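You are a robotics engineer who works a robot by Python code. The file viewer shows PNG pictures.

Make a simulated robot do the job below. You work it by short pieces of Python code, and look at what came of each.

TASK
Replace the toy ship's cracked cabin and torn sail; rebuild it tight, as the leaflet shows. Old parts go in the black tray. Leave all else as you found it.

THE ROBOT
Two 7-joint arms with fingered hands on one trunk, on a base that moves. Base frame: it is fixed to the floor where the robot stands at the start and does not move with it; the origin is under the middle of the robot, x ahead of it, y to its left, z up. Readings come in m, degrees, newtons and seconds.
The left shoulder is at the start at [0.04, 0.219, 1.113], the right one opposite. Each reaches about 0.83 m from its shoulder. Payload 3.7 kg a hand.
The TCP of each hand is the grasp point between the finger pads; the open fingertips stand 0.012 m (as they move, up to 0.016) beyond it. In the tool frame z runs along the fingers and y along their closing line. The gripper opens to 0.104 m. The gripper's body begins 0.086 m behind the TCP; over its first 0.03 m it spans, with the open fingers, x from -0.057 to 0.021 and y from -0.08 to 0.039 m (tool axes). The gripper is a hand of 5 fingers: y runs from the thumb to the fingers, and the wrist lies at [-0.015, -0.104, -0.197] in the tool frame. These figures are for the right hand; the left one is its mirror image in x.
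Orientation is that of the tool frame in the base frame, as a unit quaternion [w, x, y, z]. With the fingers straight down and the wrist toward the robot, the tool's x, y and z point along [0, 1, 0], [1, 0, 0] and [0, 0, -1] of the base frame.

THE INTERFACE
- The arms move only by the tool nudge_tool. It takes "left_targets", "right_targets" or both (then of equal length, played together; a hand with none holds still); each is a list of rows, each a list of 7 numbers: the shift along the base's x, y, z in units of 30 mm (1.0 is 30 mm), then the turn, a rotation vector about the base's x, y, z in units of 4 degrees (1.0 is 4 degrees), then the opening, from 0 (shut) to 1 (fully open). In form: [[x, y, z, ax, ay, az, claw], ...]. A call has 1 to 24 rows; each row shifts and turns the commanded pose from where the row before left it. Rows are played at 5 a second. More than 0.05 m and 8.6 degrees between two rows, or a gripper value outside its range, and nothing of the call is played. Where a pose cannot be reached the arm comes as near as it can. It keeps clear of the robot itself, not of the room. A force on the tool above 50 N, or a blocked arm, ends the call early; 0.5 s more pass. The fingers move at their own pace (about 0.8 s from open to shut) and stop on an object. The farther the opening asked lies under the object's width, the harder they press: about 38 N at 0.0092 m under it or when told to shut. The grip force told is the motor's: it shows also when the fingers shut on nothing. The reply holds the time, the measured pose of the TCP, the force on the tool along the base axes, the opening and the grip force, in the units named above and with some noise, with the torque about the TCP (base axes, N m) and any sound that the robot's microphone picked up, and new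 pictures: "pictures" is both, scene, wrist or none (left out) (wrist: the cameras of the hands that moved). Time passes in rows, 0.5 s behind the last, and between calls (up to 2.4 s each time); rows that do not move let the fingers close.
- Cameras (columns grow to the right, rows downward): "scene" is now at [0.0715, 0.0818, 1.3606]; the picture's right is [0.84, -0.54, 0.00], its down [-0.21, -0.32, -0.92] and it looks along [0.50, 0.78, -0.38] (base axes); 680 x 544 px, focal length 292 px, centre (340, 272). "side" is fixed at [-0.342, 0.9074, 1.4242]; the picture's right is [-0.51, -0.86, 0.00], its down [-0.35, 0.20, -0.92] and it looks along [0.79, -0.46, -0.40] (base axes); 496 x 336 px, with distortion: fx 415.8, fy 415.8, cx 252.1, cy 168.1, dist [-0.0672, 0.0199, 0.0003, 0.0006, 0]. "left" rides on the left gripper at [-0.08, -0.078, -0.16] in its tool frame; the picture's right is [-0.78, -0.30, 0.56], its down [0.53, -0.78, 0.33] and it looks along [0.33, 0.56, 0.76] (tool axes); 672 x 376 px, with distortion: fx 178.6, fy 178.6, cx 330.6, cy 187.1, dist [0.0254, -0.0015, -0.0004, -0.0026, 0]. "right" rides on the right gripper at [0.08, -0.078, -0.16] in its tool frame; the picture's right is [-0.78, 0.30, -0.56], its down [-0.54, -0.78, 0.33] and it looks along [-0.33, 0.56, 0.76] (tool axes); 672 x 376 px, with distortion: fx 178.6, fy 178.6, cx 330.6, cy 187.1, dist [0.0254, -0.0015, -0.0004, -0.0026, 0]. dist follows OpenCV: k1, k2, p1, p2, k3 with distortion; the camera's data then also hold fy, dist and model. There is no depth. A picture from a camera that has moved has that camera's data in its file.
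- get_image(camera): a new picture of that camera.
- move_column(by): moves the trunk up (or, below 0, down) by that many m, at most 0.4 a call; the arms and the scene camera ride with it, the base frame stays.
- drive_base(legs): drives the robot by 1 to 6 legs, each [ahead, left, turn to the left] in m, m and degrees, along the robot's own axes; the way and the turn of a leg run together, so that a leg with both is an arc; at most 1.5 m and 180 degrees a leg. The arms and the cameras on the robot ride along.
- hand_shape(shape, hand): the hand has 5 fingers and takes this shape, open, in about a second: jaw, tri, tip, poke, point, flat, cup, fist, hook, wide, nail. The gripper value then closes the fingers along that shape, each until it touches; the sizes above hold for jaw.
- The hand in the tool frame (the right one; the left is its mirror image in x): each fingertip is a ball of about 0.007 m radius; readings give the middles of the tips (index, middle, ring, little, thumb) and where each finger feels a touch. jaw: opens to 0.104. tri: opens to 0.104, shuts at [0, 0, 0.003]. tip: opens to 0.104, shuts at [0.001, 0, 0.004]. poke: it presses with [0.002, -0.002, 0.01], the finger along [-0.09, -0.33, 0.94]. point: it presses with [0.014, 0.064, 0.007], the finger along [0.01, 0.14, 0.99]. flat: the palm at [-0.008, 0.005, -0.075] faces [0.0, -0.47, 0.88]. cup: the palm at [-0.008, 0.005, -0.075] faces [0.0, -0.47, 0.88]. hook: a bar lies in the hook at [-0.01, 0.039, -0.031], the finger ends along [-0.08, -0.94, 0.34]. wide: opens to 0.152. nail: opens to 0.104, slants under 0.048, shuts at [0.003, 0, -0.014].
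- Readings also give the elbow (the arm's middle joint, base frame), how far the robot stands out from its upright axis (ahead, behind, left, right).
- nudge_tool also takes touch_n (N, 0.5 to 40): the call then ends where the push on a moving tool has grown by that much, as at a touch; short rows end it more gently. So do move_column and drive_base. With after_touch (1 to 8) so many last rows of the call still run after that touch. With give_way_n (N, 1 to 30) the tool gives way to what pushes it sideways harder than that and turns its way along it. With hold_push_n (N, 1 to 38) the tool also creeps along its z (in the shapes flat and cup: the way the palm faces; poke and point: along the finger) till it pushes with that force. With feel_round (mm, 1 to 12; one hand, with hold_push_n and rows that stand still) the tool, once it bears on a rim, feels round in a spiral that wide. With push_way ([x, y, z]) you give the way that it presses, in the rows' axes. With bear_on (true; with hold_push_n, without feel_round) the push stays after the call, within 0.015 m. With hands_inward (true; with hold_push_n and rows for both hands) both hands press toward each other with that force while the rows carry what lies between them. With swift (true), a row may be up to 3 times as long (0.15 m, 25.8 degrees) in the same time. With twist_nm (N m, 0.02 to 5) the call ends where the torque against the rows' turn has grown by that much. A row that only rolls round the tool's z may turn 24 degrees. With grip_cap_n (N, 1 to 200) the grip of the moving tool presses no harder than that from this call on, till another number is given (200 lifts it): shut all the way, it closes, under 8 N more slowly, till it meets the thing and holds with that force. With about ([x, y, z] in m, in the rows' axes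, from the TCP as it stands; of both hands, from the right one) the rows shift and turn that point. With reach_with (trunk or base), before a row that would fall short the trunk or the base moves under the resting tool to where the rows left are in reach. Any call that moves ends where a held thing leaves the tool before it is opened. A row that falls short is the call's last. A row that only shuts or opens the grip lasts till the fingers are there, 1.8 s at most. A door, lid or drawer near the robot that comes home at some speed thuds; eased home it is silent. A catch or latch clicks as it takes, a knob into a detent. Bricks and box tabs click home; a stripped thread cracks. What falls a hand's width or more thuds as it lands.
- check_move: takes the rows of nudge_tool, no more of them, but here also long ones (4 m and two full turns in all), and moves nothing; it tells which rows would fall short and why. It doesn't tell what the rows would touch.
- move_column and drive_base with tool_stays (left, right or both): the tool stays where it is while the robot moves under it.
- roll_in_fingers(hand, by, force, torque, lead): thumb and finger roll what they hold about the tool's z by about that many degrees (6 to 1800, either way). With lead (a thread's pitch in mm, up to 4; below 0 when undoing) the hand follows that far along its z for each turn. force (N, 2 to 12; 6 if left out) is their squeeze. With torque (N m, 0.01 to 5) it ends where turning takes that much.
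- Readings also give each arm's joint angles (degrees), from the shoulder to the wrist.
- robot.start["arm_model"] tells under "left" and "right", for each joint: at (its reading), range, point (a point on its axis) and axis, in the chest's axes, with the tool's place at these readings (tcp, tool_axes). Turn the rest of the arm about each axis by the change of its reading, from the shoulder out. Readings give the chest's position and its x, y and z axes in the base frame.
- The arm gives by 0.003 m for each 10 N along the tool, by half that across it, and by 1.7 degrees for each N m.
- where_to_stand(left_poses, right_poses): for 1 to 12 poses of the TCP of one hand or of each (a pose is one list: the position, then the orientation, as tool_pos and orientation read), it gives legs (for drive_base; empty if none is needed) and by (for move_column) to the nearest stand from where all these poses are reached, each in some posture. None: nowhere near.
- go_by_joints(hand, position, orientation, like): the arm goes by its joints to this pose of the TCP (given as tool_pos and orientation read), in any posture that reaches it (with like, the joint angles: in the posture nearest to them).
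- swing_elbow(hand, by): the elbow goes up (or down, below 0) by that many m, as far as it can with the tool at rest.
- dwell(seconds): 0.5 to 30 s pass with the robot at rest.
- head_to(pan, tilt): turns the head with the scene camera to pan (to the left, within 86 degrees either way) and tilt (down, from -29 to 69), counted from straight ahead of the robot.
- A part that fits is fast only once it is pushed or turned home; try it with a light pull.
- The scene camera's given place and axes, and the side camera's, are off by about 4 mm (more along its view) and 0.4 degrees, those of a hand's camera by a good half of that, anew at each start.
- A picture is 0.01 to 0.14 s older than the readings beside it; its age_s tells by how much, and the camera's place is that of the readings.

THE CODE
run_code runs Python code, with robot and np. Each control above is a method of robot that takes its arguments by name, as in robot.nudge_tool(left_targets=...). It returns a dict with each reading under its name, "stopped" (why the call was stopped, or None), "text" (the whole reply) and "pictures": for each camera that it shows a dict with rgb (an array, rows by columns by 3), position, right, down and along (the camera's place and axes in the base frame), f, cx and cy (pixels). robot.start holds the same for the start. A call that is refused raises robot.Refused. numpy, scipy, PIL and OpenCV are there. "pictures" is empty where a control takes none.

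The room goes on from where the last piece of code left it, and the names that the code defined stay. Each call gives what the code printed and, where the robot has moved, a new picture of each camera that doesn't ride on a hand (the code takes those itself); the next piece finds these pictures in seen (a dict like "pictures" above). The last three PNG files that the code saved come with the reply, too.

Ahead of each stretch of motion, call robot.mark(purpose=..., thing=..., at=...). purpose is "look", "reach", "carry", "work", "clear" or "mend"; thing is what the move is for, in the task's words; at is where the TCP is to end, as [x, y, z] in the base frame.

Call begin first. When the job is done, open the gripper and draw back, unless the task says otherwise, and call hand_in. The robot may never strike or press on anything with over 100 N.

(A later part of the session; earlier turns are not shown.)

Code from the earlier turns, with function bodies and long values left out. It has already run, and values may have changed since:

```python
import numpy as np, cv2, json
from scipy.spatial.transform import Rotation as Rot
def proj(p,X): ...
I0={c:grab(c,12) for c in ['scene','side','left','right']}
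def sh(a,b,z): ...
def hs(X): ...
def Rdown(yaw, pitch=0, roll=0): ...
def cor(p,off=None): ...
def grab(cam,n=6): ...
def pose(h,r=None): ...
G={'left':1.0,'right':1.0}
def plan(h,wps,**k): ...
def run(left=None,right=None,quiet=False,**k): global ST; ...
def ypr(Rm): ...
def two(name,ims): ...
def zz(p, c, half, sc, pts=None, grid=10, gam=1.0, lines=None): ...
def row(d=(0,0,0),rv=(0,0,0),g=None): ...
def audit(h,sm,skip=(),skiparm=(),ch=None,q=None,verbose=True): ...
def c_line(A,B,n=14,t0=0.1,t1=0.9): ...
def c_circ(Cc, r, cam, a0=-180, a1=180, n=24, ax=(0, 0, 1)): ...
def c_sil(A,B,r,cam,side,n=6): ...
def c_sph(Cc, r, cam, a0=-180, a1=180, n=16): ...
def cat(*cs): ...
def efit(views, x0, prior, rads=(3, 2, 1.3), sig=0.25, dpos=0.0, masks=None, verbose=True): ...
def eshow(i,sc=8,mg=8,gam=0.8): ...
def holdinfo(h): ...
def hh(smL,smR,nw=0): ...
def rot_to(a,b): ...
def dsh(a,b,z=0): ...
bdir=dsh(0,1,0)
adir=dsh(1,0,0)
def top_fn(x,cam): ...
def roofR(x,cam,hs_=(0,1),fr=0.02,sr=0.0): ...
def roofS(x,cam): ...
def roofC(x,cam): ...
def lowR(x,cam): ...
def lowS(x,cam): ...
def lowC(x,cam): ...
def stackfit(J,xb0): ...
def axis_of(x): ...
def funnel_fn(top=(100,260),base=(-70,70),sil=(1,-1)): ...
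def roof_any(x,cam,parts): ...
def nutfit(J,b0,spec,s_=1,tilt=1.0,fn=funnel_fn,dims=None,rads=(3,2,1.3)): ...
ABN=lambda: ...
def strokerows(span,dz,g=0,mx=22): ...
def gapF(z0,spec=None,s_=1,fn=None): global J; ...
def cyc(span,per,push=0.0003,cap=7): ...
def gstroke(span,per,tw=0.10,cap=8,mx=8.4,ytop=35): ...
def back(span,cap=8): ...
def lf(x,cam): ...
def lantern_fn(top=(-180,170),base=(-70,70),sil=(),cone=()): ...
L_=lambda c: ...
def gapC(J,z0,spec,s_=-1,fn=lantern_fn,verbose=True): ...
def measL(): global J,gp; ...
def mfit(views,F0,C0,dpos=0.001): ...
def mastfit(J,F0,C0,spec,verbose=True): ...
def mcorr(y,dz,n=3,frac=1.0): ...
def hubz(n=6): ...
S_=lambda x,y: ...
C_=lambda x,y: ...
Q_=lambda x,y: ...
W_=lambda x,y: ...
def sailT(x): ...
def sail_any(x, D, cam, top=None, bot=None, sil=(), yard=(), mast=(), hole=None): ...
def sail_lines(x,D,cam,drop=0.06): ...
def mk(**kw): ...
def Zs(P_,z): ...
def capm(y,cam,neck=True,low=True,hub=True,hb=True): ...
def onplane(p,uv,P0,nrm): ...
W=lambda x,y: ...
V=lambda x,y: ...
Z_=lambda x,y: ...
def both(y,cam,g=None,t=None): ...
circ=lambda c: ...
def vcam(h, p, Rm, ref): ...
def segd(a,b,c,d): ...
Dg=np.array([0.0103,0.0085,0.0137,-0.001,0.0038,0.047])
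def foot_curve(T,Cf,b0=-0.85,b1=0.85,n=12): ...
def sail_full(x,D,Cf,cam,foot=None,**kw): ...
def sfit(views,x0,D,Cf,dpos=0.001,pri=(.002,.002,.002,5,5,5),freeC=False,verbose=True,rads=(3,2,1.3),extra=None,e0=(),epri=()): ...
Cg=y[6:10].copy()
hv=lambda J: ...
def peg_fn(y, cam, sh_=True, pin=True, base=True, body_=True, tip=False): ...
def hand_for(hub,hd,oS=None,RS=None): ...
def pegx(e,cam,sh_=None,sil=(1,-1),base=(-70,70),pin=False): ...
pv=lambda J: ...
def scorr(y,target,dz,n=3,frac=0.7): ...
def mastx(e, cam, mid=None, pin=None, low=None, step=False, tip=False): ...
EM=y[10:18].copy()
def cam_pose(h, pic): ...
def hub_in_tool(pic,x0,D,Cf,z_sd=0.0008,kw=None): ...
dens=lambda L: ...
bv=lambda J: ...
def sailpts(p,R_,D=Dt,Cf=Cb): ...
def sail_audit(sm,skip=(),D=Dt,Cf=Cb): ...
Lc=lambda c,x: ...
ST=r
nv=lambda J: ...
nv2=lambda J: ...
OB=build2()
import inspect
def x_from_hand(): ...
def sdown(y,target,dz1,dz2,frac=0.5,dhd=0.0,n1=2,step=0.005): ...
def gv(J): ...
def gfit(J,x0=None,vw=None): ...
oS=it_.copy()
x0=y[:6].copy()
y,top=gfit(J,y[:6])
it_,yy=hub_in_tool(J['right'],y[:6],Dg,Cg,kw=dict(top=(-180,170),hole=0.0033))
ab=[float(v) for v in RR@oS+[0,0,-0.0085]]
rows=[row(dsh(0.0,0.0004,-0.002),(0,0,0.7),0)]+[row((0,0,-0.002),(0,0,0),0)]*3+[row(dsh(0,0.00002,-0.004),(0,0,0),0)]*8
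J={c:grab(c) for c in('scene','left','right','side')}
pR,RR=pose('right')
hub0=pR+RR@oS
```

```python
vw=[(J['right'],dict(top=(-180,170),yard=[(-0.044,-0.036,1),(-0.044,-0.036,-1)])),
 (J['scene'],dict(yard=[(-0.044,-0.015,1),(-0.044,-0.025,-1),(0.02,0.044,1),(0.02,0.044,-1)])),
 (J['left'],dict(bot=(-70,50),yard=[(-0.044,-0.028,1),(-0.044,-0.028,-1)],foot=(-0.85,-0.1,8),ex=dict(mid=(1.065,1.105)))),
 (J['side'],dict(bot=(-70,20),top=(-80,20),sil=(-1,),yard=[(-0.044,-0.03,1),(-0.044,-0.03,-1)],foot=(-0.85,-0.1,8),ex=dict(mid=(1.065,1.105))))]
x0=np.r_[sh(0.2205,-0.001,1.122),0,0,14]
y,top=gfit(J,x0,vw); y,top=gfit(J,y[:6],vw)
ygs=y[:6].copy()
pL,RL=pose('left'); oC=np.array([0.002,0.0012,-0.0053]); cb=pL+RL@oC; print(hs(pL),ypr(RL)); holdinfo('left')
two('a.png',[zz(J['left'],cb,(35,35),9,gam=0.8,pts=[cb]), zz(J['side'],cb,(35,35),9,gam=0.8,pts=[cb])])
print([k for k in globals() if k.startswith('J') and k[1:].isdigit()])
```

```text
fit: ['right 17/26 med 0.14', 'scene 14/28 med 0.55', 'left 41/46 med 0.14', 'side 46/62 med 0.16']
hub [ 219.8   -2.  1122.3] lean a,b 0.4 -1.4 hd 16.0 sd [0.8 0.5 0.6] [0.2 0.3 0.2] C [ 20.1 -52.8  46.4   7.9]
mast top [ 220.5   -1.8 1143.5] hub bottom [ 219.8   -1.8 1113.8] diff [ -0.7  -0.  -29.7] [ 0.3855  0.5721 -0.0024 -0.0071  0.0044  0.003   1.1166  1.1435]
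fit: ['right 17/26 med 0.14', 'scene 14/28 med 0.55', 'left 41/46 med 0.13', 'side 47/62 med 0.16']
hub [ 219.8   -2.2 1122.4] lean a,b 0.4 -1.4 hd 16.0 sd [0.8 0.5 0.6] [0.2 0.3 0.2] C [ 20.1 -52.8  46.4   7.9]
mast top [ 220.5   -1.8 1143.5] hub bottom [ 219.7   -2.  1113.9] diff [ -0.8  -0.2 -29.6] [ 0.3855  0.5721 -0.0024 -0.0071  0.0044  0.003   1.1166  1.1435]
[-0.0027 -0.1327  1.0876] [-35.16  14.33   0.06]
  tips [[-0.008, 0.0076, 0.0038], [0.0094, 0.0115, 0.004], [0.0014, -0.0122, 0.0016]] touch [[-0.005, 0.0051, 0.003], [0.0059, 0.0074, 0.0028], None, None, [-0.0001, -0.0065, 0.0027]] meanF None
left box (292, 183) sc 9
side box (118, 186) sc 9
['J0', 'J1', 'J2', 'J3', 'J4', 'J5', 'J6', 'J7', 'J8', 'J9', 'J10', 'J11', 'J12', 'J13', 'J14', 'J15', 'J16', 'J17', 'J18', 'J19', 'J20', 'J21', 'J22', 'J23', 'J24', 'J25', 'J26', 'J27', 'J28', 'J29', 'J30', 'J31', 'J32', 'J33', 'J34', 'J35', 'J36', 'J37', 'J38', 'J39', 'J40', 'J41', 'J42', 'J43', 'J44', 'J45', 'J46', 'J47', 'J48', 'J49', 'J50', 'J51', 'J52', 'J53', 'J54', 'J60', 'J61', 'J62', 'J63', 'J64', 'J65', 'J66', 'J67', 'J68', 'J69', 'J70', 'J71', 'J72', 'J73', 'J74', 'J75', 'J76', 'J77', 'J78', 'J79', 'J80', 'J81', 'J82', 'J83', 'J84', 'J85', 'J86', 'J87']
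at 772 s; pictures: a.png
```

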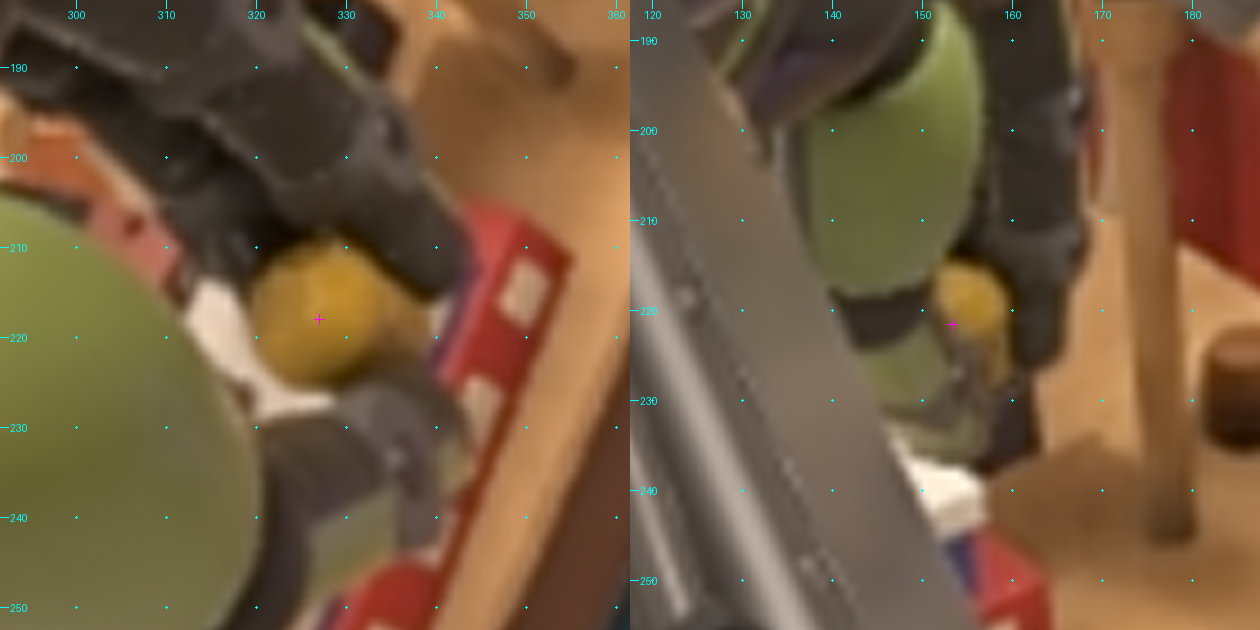

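```python
T_,R_=sailT(ygs)
pts=[np.r_[T_(0.0137,b,-0.001),0.0038] for b in np.linspace(-0.047,0.047,21)]
pts+=[np.r_[T_(0.0137+0.006*k/6+0.010*np.sin(np.pi*k/7),b,-0.001-0.052*k/6),0.003] for b in np.linspace(-0.045,0.045,11) for k in range(1,7)]
OB['greensail']=np.array(pts); OB.pop('pgreen',None)
pR,RR=pose('right'); pL,RL=pose('left')
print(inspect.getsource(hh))
G0=G['right']; G['right']=0.33
pW=sh(0.44,-0.01,1.11); RW=Rdown(12,0,-32)
smR,rowsR=plan('right',[(pR+dsh(0.002,0,0.036),RR,0.33,0.014),(pR+dsh(0.07,0,0.045),RR,0.33,0.03),(pW,RW,0.33)],v=0.035,blend=0.03)
G['right']=G0
audit('right',smR,skip=('foremast','greensail')); audit('right',smR[2:],skip=[k for k in OB if k not in('foremast','greensail')])
RC=Rdown(-2,0,0); pC=sh(0.2203,-0.0012,1.1435+0.0138+0.008)-RC@oC; print(hs(pC))
smL,rowsL=plan('left',[(sh(0.08,-0.145,1.15),Rdown(-22,9,0),0),(sh(0.19,-0.10,1.195),Rdown(-6,2,0),0),(pC+[0,0,0.02],RC,0,0.025),(pC,RC,0,0.01)],v=0.03,blend=0.03)
audit('left',smL,skip=('foremast',)); print(len(smR),len(smL))
for nw in(0,2,4): print(nw,hh(smL,smR,nw))
# view of the mast top from the right camera there
cam=dict(J['right']); Rr=RW; cam['position']=pW+Rr@np.array([0.08,-0.078,-0.16])
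for k,v in(('right',[-0.78,0.30,-0.56]),('down',[-0.54,-0.78,0.33]),('along',[-0.33,0.56,0.76])): cam[k]=Rr@(np.array(v)/np.linalg.norm(v))
print(proj(cam,sh(0.22,0,1.1435)), hs(cam['position']))
for p_,R__,g_ in smL: print(np.round(hs(p_),3),np.round(ypr(R__)))
```

```text
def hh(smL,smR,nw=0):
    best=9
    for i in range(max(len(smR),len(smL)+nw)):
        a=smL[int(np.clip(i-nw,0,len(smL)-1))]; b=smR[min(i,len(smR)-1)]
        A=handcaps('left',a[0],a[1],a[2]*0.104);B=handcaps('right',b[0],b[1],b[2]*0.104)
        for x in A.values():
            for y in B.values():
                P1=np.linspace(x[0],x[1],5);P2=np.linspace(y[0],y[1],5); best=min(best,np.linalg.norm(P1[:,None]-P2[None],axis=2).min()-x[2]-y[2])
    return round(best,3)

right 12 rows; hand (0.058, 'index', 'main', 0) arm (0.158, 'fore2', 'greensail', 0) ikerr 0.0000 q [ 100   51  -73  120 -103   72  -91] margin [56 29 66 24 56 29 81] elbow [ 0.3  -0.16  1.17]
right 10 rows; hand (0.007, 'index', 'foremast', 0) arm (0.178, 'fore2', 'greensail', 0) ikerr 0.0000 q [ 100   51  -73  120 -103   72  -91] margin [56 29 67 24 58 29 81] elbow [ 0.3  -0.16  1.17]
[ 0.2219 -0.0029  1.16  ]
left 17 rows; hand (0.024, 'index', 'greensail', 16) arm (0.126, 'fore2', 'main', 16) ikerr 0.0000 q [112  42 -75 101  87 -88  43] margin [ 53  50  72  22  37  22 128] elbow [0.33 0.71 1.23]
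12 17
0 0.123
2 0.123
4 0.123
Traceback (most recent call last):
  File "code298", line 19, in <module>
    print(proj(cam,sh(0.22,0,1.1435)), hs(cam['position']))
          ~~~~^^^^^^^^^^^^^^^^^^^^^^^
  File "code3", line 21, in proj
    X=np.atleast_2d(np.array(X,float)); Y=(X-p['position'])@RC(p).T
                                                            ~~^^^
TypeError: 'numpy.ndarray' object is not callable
at 772 s; pictures: none, as the robot has not moved
```

```python
Rcap=RC
def RC(p): return np.array([p['right'],p['down'],p['along']],float)
print(proj(cam,sh(0.22,0,1.1435)), hs(cam['position']))
for p_,R__,g_ in smL: print(np.round(hs(p_),3),np.round(ypr(R__)))
print(robot.check_move(left_targets=rowsL)['text'][:300])
print(robot.check_move(right_targets=rowsR)['text'][:300])
print(ST['left_joint angles'])
```

```text
[127.6823 141.1018] [ 0.4543 -0.0885  1.2881]
[ 0.002 -0.133  1.091] [-34.  14.   0.]
[ 0.015 -0.135  1.101] [-32.  13.   0.]
[ 0.038 -0.139  1.118] [-29.  12.   0.]
[ 0.06  -0.142  1.135] [-25.  10.   0.]
[ 0.084 -0.142  1.15 ] [-22.   9.   0.]
[ 0.108 -0.134  1.161] [-18.   7.   0.]
[ 0.133 -0.124  1.171] [-14.   6.   0.]
[ 0.157 -0.113  1.182] [-11.   4.   0.]
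[ 0.18  -0.102  1.19 ] [-7.  3.  0.]
[ 0.194 -0.085  1.192] [-5.  2.  0.]
[ 0.202 -0.063  1.189] [-4.  1.  0.]
[ 0.21  -0.041  1.186] [-4.  1.  0.]
[ 0.217 -0.019  1.182] [-3.  0.  0.]
[ 0.221 -0.005  1.176] [-2.  0.  0.]
[ 0.222 -0.003  1.168] [-2. -0. -0.]
[ 0.222 -0.003  1.162] [-2. -0. -0.]
[ 0.222 -0.003  1.16 ] [-2. -0. -0.]
every row is in reach
left fingertips at the last pose, as now bent (base frame): [[0.391, 0.562, 1.156], [0.395, 0.579, 1.157], [0.381, 0.595, 1.225], [0.379, 0.607, 1.231], [0.372, 0.572, 1.158]]
every row is in reach
right fingertips at the last pose, as now bent (base frame): [[0.445, 0.363, 1.107], [0.437, 0.319, 1.155], [0.438, 0.302, 1.151], [0.439, 0.289, 1.149], [0.417, 0.356, 1.107]]
[100.3, 96.5, -75.1, 109.8, 127.8, -71.9, -35.8]
at 772 s; pictures: scene, side
```

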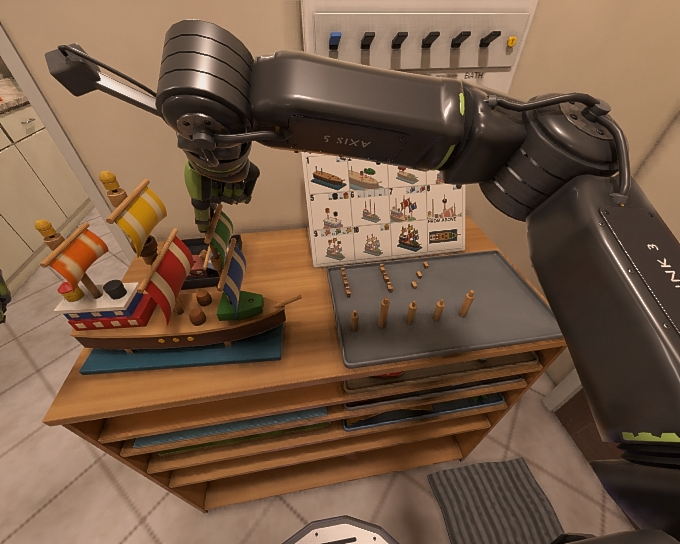

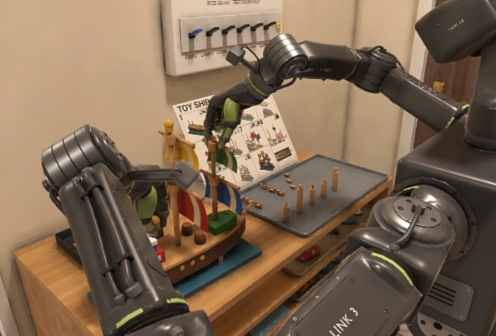

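```python
robot.mark(purpose='clear',thing='green sail',at=[float(v) for v in pW])
r=run(right=[row(g=0.33)])
if ST['right_finger_gap']>0.03 and not r['stopped']:
    pR,RR=pose('right')
    smR,rowsR=plan('right',[(pR+dsh(0.002,0,0.036),RR,0.33,0.014),(pR+dsh(0.07,0,0.045),RR,0.33,0.03),(pW,RW,0.33)],v=0.035,blend=0.03)
    smL,rowsL=plan('left',[(sh(0.08,-0.145,1.15),Rdown(-22,9,0),0),(sh(0.19,-0.10,1.195),Rdown(-6,2,0),0),(pC+[0,0,0.02],Rcap,0,0.025),(pC,Rcap,0,0.01)],v=0.03,blend=0.03)
    if audit('left',smL,skip=('foremast',)) and audit('right',smR,skip=('foremast','greensail')) and hh(smL,smR,0)>0.05:
        robot.mark(purpose='carry',thing='cap back onto the fore mast',at=[float(v) for v in pC+[0,0,-0.016]])
        r=run(left=rowsL,right=rowsR)
holdinfo('left')
J={c:grab(c) for c in('scene','left','right','side')}; J88=J
pL,RL=pose('left'); cb=pL+RL@oC; print(hs(cb))
two('a.png',[zz(J['left'],cb,(35,35),9,gam=0.8), zz(J['right'],cb-[0,0,0.02],(40,40),8,gam=0.8)])
two('b.png',[zz(J['side'],cb-[0,0,0.02],(30,30),10,gam=0.8), zz(J['scene'],cb-[0,0,0.02],(30,30),10,gam=0.8)])
```

```text
right t 772.9 p [0.3829 0.5672 1.1263] ship [ 0.2243 -0.0054  1.1263] ypr [ 12.52   1.08 -20.95] F [0.2, -0.5, -0.5] T [0.0, -0.02, 0.01] gap 0.0358 grip 0.1 q [110.6, 6.6, -81.4, 90.9, -108.3, 82.5, -81.8] elb [0.387 0.059 1.245]
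left 17 rows; hand (0.024, 'index', 'greensail', 16) arm (0.125, 'fore2', 'main', 16) ikerr 0.0000 q [112  42 -75 101  87 -88  43] margin [ 53  50  72  22  37  22 128] elbow [0.33 0.71 1.23]
right 12 rows; hand (0.058, 'index', 'main', 0) arm (0.158, 'fore2', 'greensail', 0) ikerr 0.0000 q [ 100   51  -73  120 -103   72  -91] margin [56 29 66 24 56 29 81] elbow [ 0.3  -0.16  1.17]
left t 777.4 p [0.3829 0.5708 1.1602] ship [ 0.2208 -0.0045  1.1602] ypr [-2.27 -0.16  0.17] F [0.5, -0.4, 0.0] T [-0.03, 0.0, -0.01] gap 0.0087 grip 9.9 q [112.3, 41.9, -75.3, 101.5, 87.8, -87.7, 42.5] elb [0.325 0.715 1.229]
right t 777.4 p [0.431  0.3576 1.1097] ship [ 0.4393 -0.0093  1.1097] ypr [ 12.09   0.26 -32.  ] F [1.2, 0.7, 0.9] T [-0.01, 0.0, 0.04] gap 0.0352 grip 0.1 q [99.7, 50.9, -72.6, 120.2, -103.5, 72.4, -91.0] elb [ 0.298 -0.156  1.17 ]
  tips [[-0.008, 0.0076, 0.0038], [0.0094, 0.0115, 0.004], [-0.0008, -0.0121, 0.0015]] touch [[-0.0048, 0.005, 0.0041], [0.0061, 0.0072, 0.0023], None, None, [0.0005, -0.0074, 0.0028]] meanF None
[ 0.2192 -0.0028  1.1655]
left box (291, 184) sc 9
right box (75, 100) sc 8
side box (182, 104) sc 10
scene box (165, 176) sc 10
at 777 s; pictures: scene, side, a.png, b.png
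```

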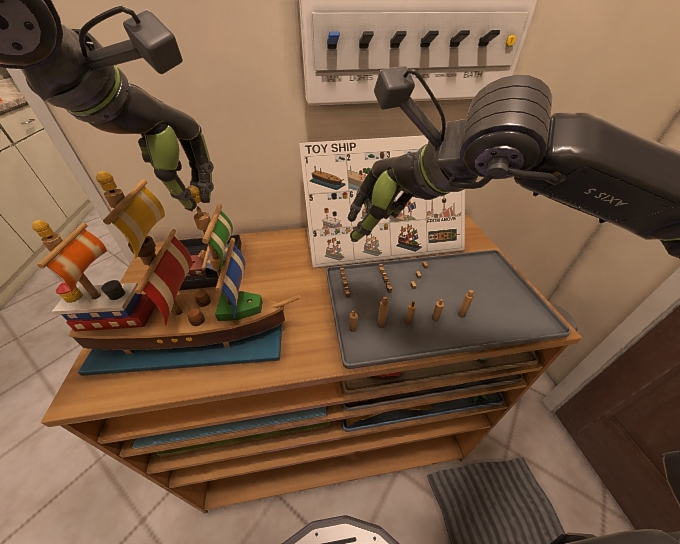

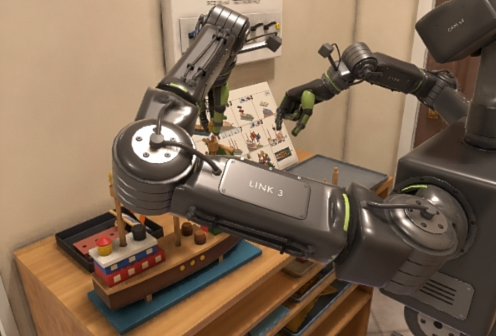

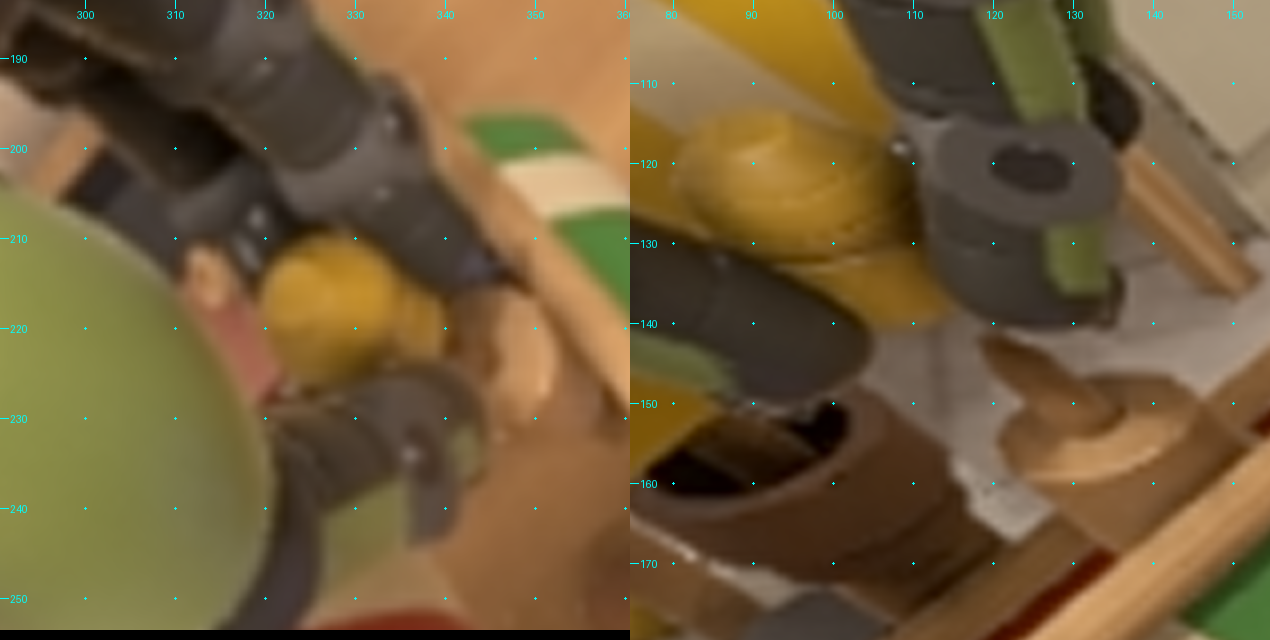

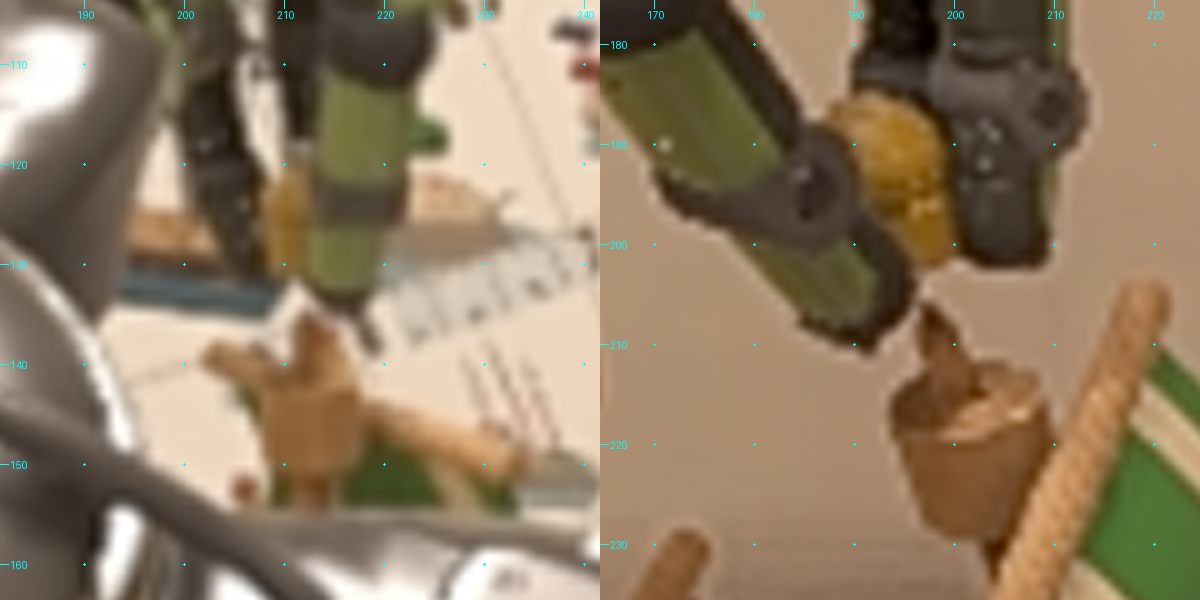

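```python
def ol(pic,curves):
    q=cor(pic); return [np.array(c[0]) for c in curves]
rb,rc,db=0.0082,0.0068,0.0138
ims=[]
for cam_,half,sc in(('left',(30,22),10),('right',(42,30),8),('scene',(22,28),11),('side',(22,28),11)):
    q=cor(J[cam_]); cp=q['position']; mt=sh(0.2203,-0.0012,1.1435); hb=sh(0.2203,-0.0012,1.131)
    pts=list(c_sph(cb,rb,cp,0,330,12)[0][:1])+list(c_sph(cb,rb,cp,90,90,1)[0])
    L=[c_sph(cb,rb,cp,0,360,40)[0],c_circ(cb-[0,0,db],rc,cp,-180,180,30)[0],c_circ(hb,0.0103,cp,-180,180,30)[0],[mt,hb]]
    ims.append(zz(J[cam_],cb-[0,0,0.016],half,sc,gam=0.8,lines=L,pts=pts,grid=0))
two('a.png',ims[:2]); two('b.png',ims[2:])
```

```text
left box (304, 200) sc 10
right box (69, 107) sc 8
scene box (172, 175) sc 11
side box (190, 105) sc 11
at 777 s; pictures: a.png, b.png
```

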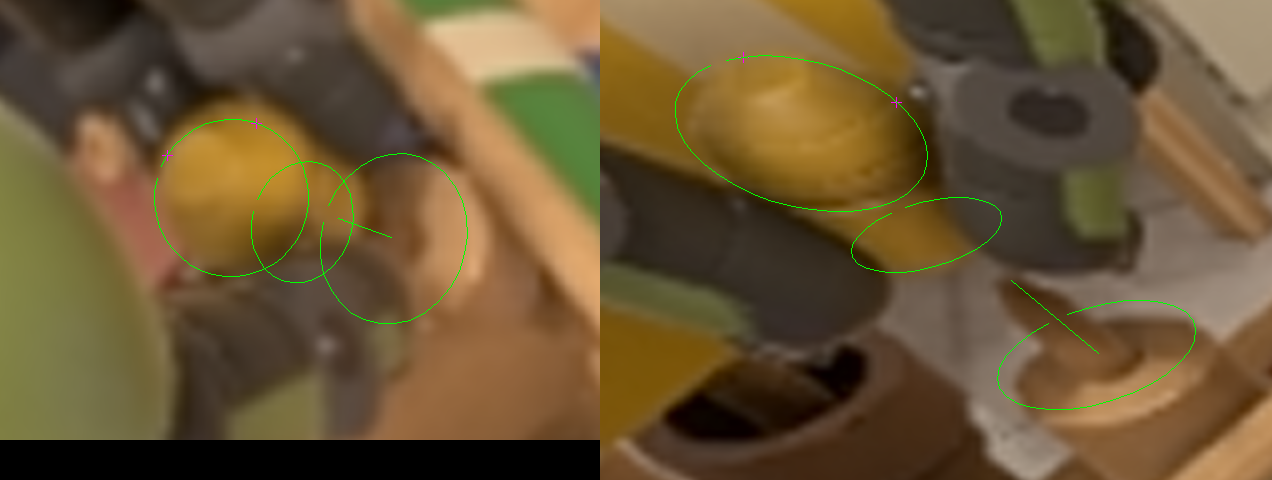

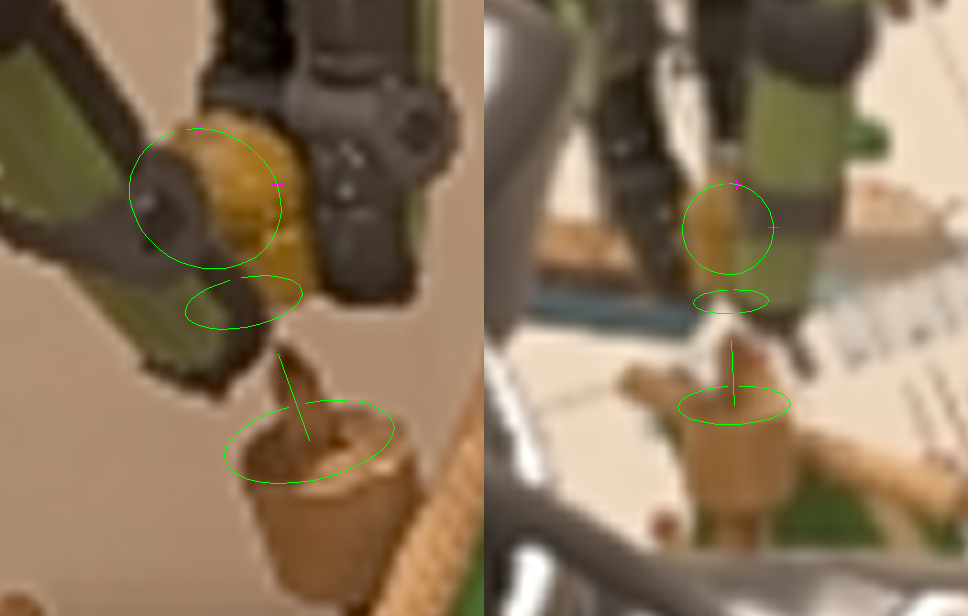

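```python
def capm(x,cam,ball=(),bot=(),csil=(),pin=(),cone=(),tip=None,hub=()):
    # x: ball centre 0:3, lean x,y 3:5, r ball 5, r collar 6, depth 7, pin tip 8:11, tip r 11, cone length 12, hub top 13:16, hub lean 16:18
    c=np.array(x[:3]); ax=np.array([x[3],x[4],1.]); ax/=np.linalg.norm(ax); Bc=c-ax*x[7]; t=np.array(x[8:11]); pa=np.array([-0.002,-0.007,1.]); cs=[]
    for a0,a1 in ball: cs.append(c_sph(c,x[5],cam,a0,a1,max(4,int((a1-a0)/12))))
    for a0,a1 in bot: cs.append(c_circ(Bc,x[6],cam,a0,a1,max(4,int((a1-a0)/12)),ax))
    for s_ in csil: cs.append(c_sil(Bc+ax*0.001,Bc+ax*0.006,x[6],cam,s_,4))
    for s_ in pin: cs.append(c_sil(t-pa*0.0105,t-pa*(x[12]+0.0008),0.003,cam,s_,5))
    for s_ in cone:
        A=c_sil(t-pa*x[12],t,0.003,cam,s_,2)[0][0]; A=t-pa*x[12]+(c_sil(t-pa*0.001,t,0.003,cam,s_,1)[0][0]-(t-pa*0.0005)); B=t+(c_sil(t-pa*0.001,t,x[11],cam,s_,1)[0][0]-(t-pa*0.0005))
        cs.append(c_line(A,B,3,0.15,0.85))
    if tip: cs.append(c_circ(t,x[11],cam,*tip,3))
    ha=np.array([x[16],x[17],1.]); ha/=np.linalg.norm(ha)
    for a0,a1 in hub: cs.append(c_circ(np.array(x[13:16]),0.0103,cam,a0,a1,max(4,int((a1-a0)/15)),ha))
    return cat(*cs)
def capviews(J,spec): return [(J[k],(lambda kw:(lambda x,cam:capm(x,cam,**kw)))(kw)) for k,kw in spec.items()]
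spec=dict(left=dict(ball=[(-110,110)],bot=[(-15,45)],hub=[(-30,60)]),
 right=dict(ball=[(-75,-30),(60,100),(-175,-110)],bot=[(-45,20)],pin=(1,-1),cone=(1,-1),tip=(140,220),hub=[(-180,-150),(-120,60),(100,160)]),
 scene=dict(ball=[(-30,100)],bot=[(0,55)],csil=(1,),pin=(1,-1),cone=(1,-1),tip=(140,220),hub=[(-150,160)]),
 side=dict(ball=[(-130,-30)],bot=[(-75,-10)],csil=(-1,),pin=(-1,),cone=(-1,),hub=[(-60,60)]))
def capfit2(J,spec,x0,dpos=0.0012,show=True):
    pri=[.002,.002,.002,.06,.06,.0003,.0006,.0008,.0015,.0015,.001,.0004,.001,.002,.002,.001,.08,.08]
    x,sd=efit(capviews(J,spec),x0,pri,rads=(3,2,1.3),dpos=dpos)
    c=x[:3]; ax=np.array([x[3],x[4],1.]); ax/=np.linalg.norm(ax); Bc=c-ax*x[7]; t=x[8:11]
    print('ball',np.round(hs(c)*1000,1),'bottom',np.round(hs(Bc)*1000,1),'tip',np.round(hs(t)*1000,1),'diff',np.round((hs(Bc)-hs(t))*1000,1),'lean a,b %.1f %.1f'%(np.degrees(ax@adir),np.degrees(ax@bdir)),'+-',np.round(np.degrees(sd[3:5]),1),'r',np.round(x[[5,6,7,11,12]]*1000,1),'hub',np.round(hs(x[13:16])*1000,1),np.round(np.degrees([np.r_[x[16:18],0]@adir,np.r_[x[16:18],0]@bdir]),1))
    return x,Bc,t,ax
xc0=np.r_[cb+dsh(0.001,0.001,0.001),0,0,0.0082,0.0068,0.0138,sh(0.2203,-0.0012,1.1442),0.0013,0.004,sh(0.2215,-0.0012,1.1300),0.06*adir[:2]]
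xc,Bc,tp,axc=capfit2(J,spec,xc0); xc,Bc,tp,axc=capfit2(J,spec,xc)
two('a.png',[eshow(0,12),eshow(1,8)]); two('b.png',[eshow(2,12),eshow(3,12)])
```

```text
fit: ['left 27/29 med 0.11', 'right 47/57 med 0.17', 'scene 50/57 med 0.12', 'side 24/33 med 0.10']
ball [ 220.8   -1.6 1166.6] bottom [ 220.3   -2.1 1152.7] tip [ 220.7   -1.7 1144.3] diff [-0.5 -0.5  8.4] lean a,b 2.4 2.2 +- [1.5 1.1] r [ 8.3  7.  13.9  1.4  4.4] hub [ 221.3   -1.4 1129.6] [ 2.  -0.4]
fit: ['left 27/29 med 0.10', 'right 48/57 med 0.17', 'scene 51/57 med 0.12', 'side 23/33 med 0.11']
ball [ 221.    -1.7 1166.6] bottom [ 220.2   -2.4 1152.8] tip [ 220.8   -1.7 1144.3] diff [-0.6 -0.6  8.5] lean a,b 3.0 2.7 +- [1.5 1.1] r [ 8.3  7.1 13.9  1.4  4.5] hub [ 221.3   -1.5 1129.6] [ 2.  -0.4]
at 777 s; pictures: a.png, b.png
```

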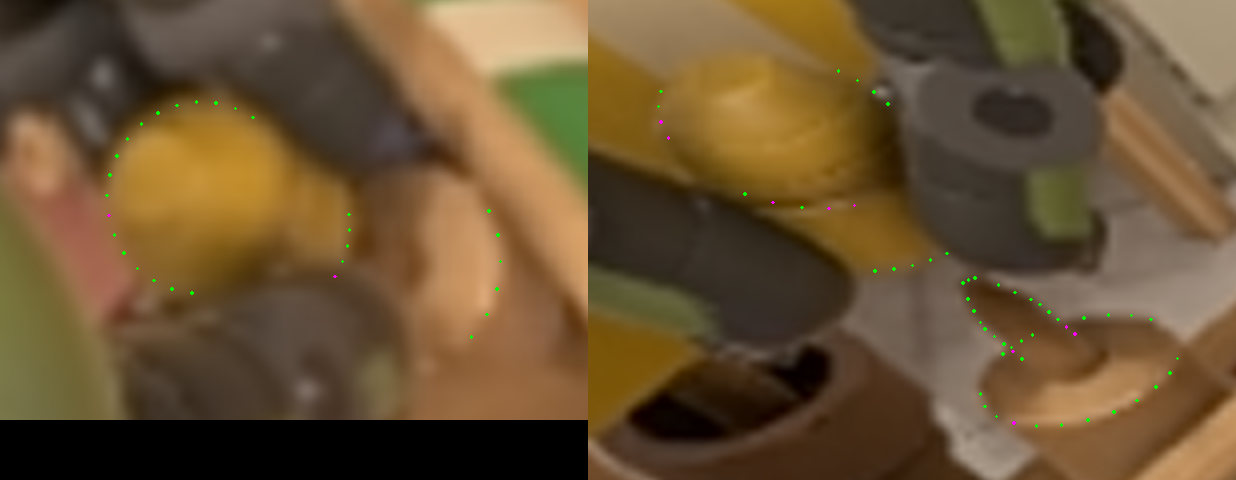

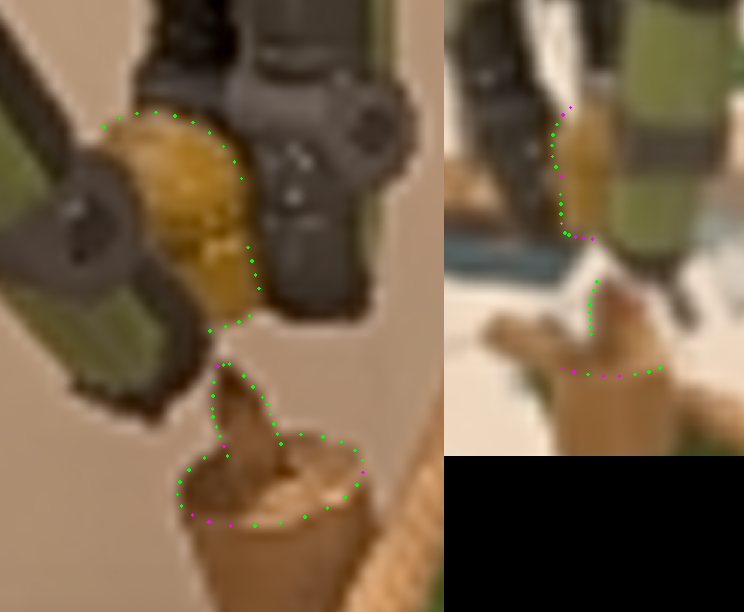

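```python
pL,RL=pose('left')
rv=np.degrees(Rot.from_matrix(rot_to(axc,np.array([0,0,1.]))).as_rotvec())*0.5
ab=[float(v) for v in Bc-pL]; print(ab,rv)
rows=[row(dsh(0.00025,0.00025,-0.0025),rv/2,0)]*2+[row((0,0,-0.002),(0,0,0),0)]*7
r=run(left=rows,about=ab,touch_n=2.5)
holdinfo('left')
J={c:grab(c) for c in('scene','left','right','side')}; J89=J
pL,RL=pose('left'); cb=pL+RL@np.array([0.0005,0.0015,-0.0064]); print(hs(cb))
two('a.png',[zz(J['left'],cb,(35,35),9,gam=0.8), zz(J['right'],cb-[0,0,0.01],(40,35),9,gam=0.8)])
two('b.png',[zz(J['side'],cb-[0,0,0.01],(25,25),12,gam=0.8), zz(J['scene'],cb-[0,0,0.01],(25,25),12,gam=0.8)])
```

```text
[0.0019666961712214714, 0.0011021550589840334, -0.007401731344466089] [-1.1087 -1.6754  0.    ]
left t 780.0 p [0.3843 0.571  1.142 ] ship [ 0.221  -0.0031  1.142 ] ypr [-2.02  1.23  1.03] F [0.2, 0.8, -0.1] T [0.05, -0.05, 0.0] gap 0.0087 grip 10.3 q [110.0, 43.8, -75.5, 105.0, 85.5, -85.1, 44.5] elb [0.327 0.72  1.218]
  STOPPED: stopped in row 9 (left hand): the force on the tool changed by as much as was asked; the commanded pose now lies on the row's line, as far along as the tool got
  extra {'heard': 'snap', 'stopped in row 9 (left hand)': "the force on the tool changed by as much as was asked; the commanded pose now lies on the row's line, as far along as the tool got"}
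  tips [[-0.008, 0.0076, 0.0038], [0.0094, 0.0115, 0.004], [-0.0008, -0.0121, 0.0015]] touch [[-0.0052, 0.0049, 0.0046], [0.006, 0.0069, 0.0047], None, None, [0.0001, -0.0074, 0.0024]] meanF None
[ 0.2208 -0.0016  1.1484]
left box (292, 182) sc 9
right box (84, 110) sc 9
side box (187, 112) sc 12
scene box (173, 185) sc 12
at 780 s; pictures: scene, side, a.png, b.png
```

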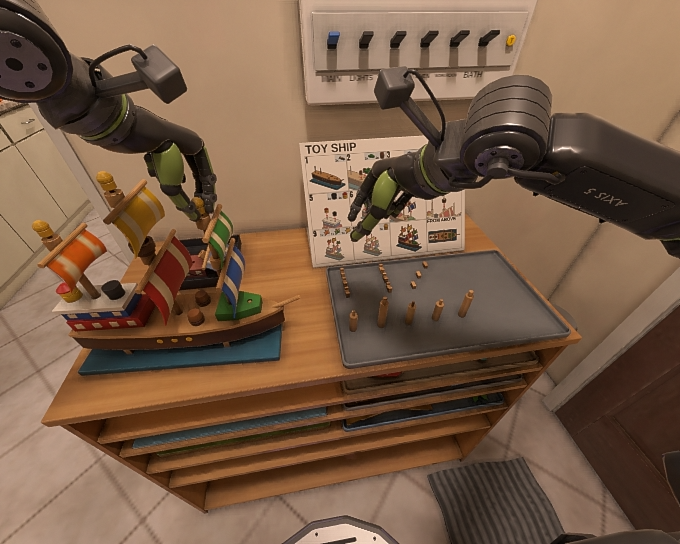

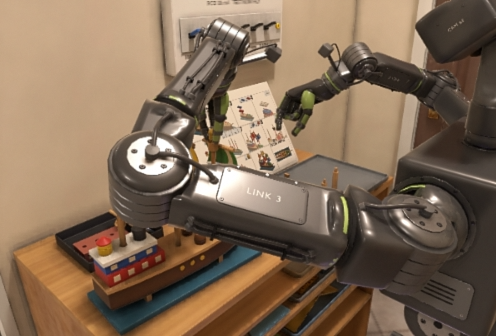

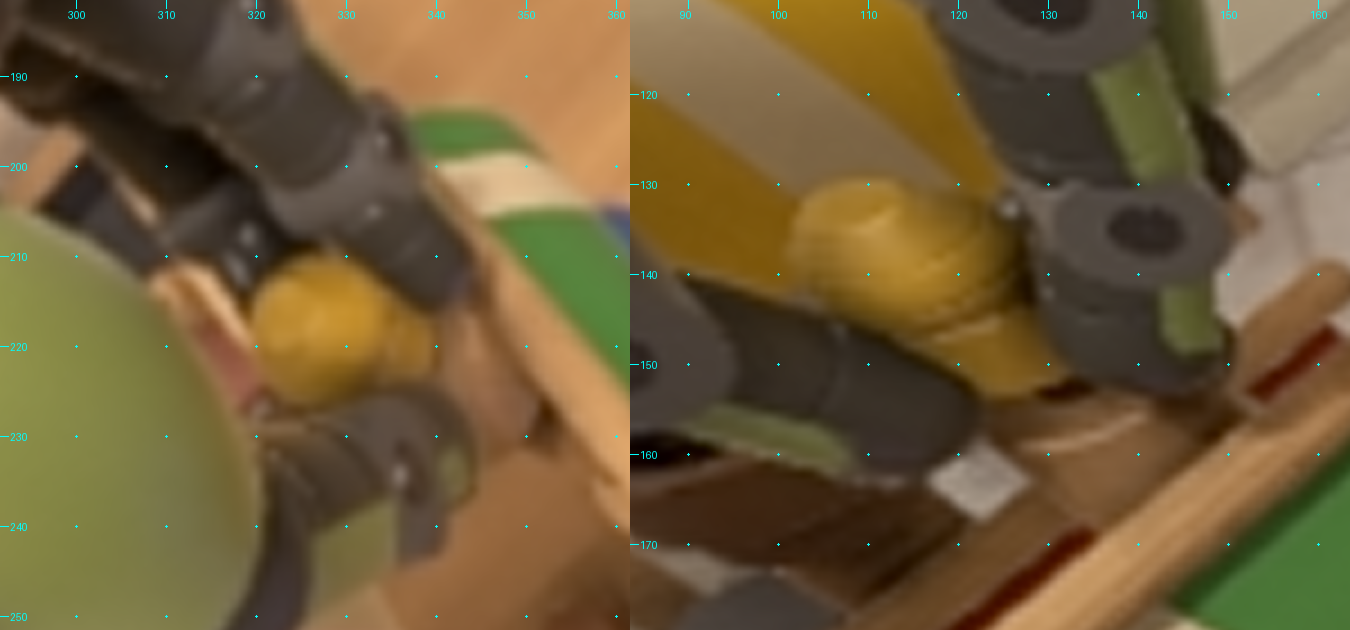

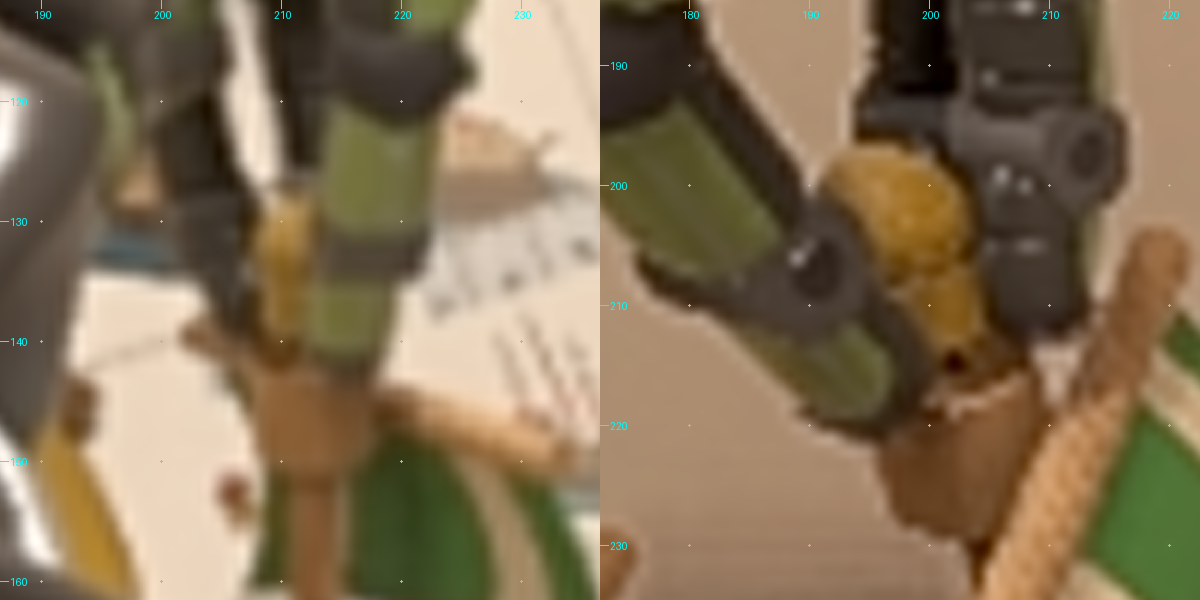

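```python
pL,RL=pose('left')
robot.mark(purpose='work',thing='fore mast cap: light pull, then press home',at=[float(v) for v in pL])
r=run(left=[row((0,0,0.0011),(0,0,0),0)]*3,touch_n=4.0)
holdinfo('left')
J={c:grab(c) for c in('scene','left','right','side')}; J90=J
two('a.png',[zz(J89['scene'],sh(0.22,0,1.09),(40,55),7,gam=0.8), zz(J['scene'],sh(0.22,0,1.09),(40,55),7,gam=0.8)])
two('b.png',[zz(J89['right'],cb-[0,0,0.01],(40,35),8,gam=0.8), zz(J['right'],cb-[0,0,0.01],(40,35),8,gam=0.8)])
```

```text
left t 781.1 p [0.3841 0.5703 1.1454] ship [ 0.2216 -0.0035  1.1454] ypr [-2.01  1.4   1.03] F [0.7, -0.5, -0.6] T [0.0, 0.0, -0.02] gap 0.0087 grip 10.5 q [110.3, 43.6, -75.3, 104.6, 85.7, -85.4, 44.3] elb [0.326 0.72  1.219]
  tips [[-0.008, 0.0076, 0.0038], [0.0094, 0.0115, 0.004], [-0.0008, -0.0121, 0.0015]] touch [[-0.005, 0.005, 0.004], [0.006, 0.0069, 0.0034], None, None, [0.0001, -0.0077, 0.0027]] meanF None
scene box (168, 182) sc 7
scene box (168, 182) sc 7
right box (84, 110) sc 8
right box (84, 110) sc 8
at 781 s; pictures: scene, side, a.png, b.png
```

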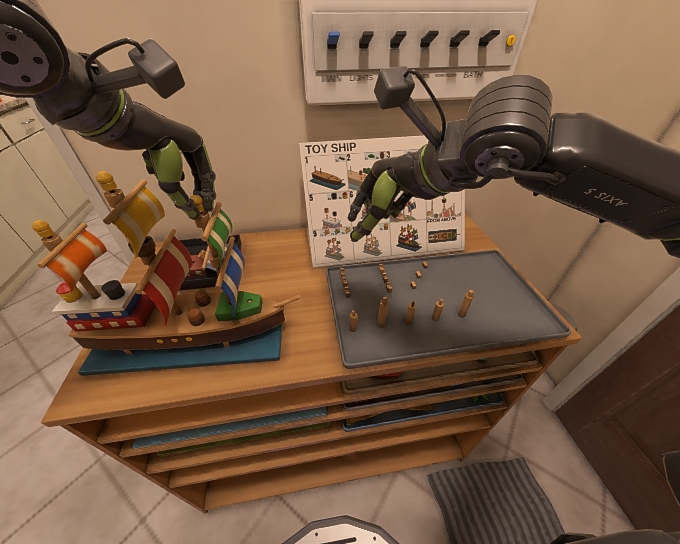

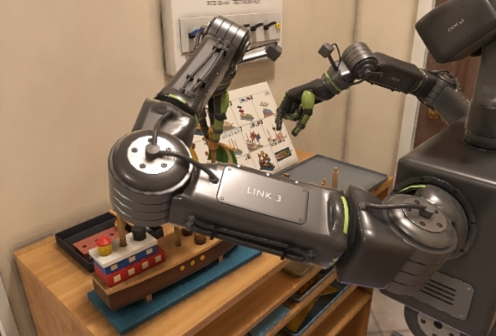

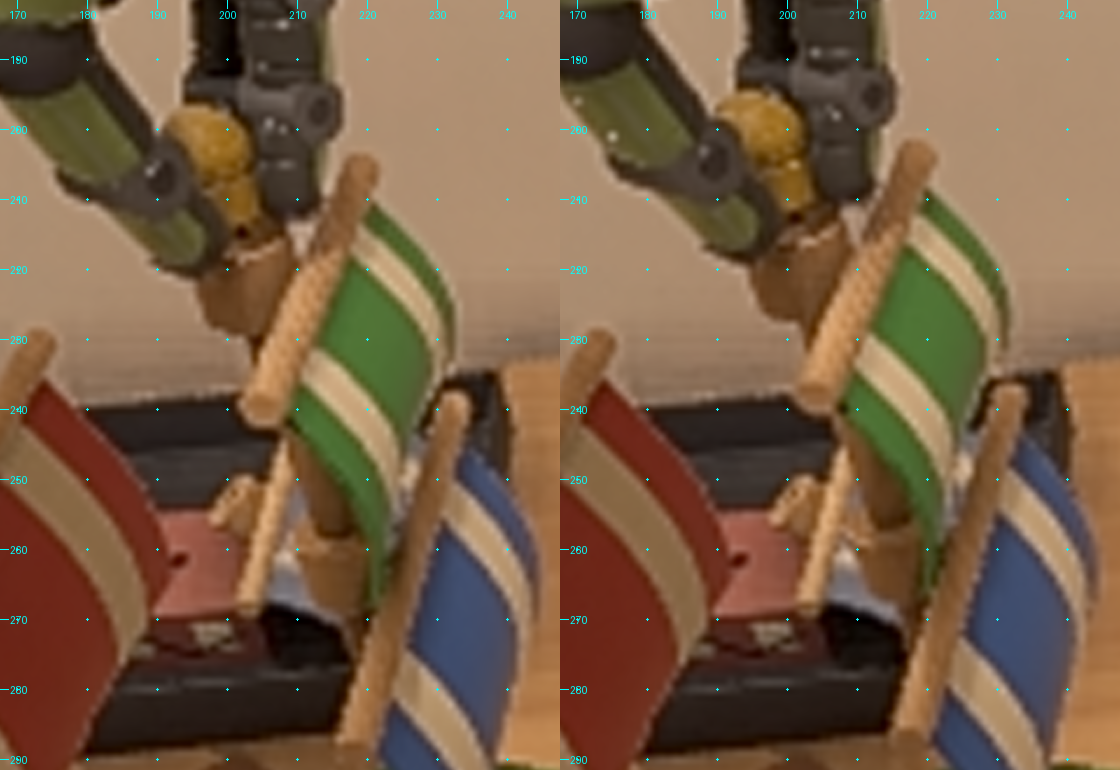

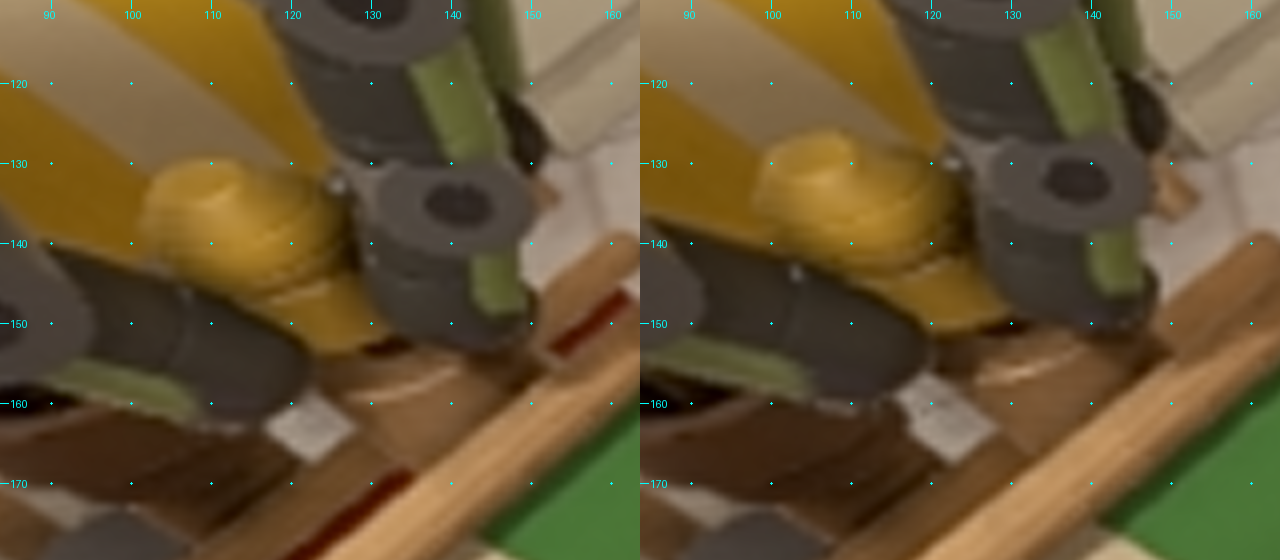

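```python
r=run(left=[row((0,0,-0.0014),(0,0,0),0)]*9,touch_n=10.0)
holdinfo('left')
J={c:grab(c) for c in('scene','left','right','side')}; J91=J
two('a.png',[zz(J89['scene'],sh(0.22,0,1.09),(40,55),7,gam=0.8), zz(J['scene'],sh(0.22,0,1.09),(40,55),7,gam=0.8)])
two('b.png',[zz(J89['right'],cb-[0,0,0.01],(40,35),8,gam=0.8), zz(J['right'],cb-[0,0,0.01],(40,35),8,gam=0.8)])
```

```text
left t 783.4 p [0.3845 0.5712 1.1431] ship [ 0.2208 -0.0029  1.1431] ypr [-2.01  1.96  0.78] F [0.1, -0.1, 3.1] T [0.04, -0.02, 0.02] gap 0.0093 grip 10.0 q [109.7, 43.9, -75.2, 105.5, 84.8, -84.9, 44.8] elb [0.327 0.722 1.216]
  STOPPED: stopped in row 9 (left hand): the force on the tool changed by as much as was asked; the commanded pose now lies on the row's line, as far along as the tool got
  extra {'stopped in row 9 (left hand)': "the force on the tool changed by as much as was asked; the commanded pose now lies on the row's line, as far along as the tool got"}
  tips [[-0.008, 0.0076, 0.0038], [0.0093, 0.0098, 0.0036], [0.0006, -0.0138, 0.0022]] touch [[-0.0053, 0.0045, 0.0031], [0.0059, 0.0068, 0.004], None, None, [0.0001, -0.0077, 0.0031]] meanF None
scene box (168, 182) sc 7
scene box (168, 182) sc 7
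right box (84, 110) sc 8
right box (84, 110) sc 8
at 783 s; pictures: scene, side, a.png, b.png
```

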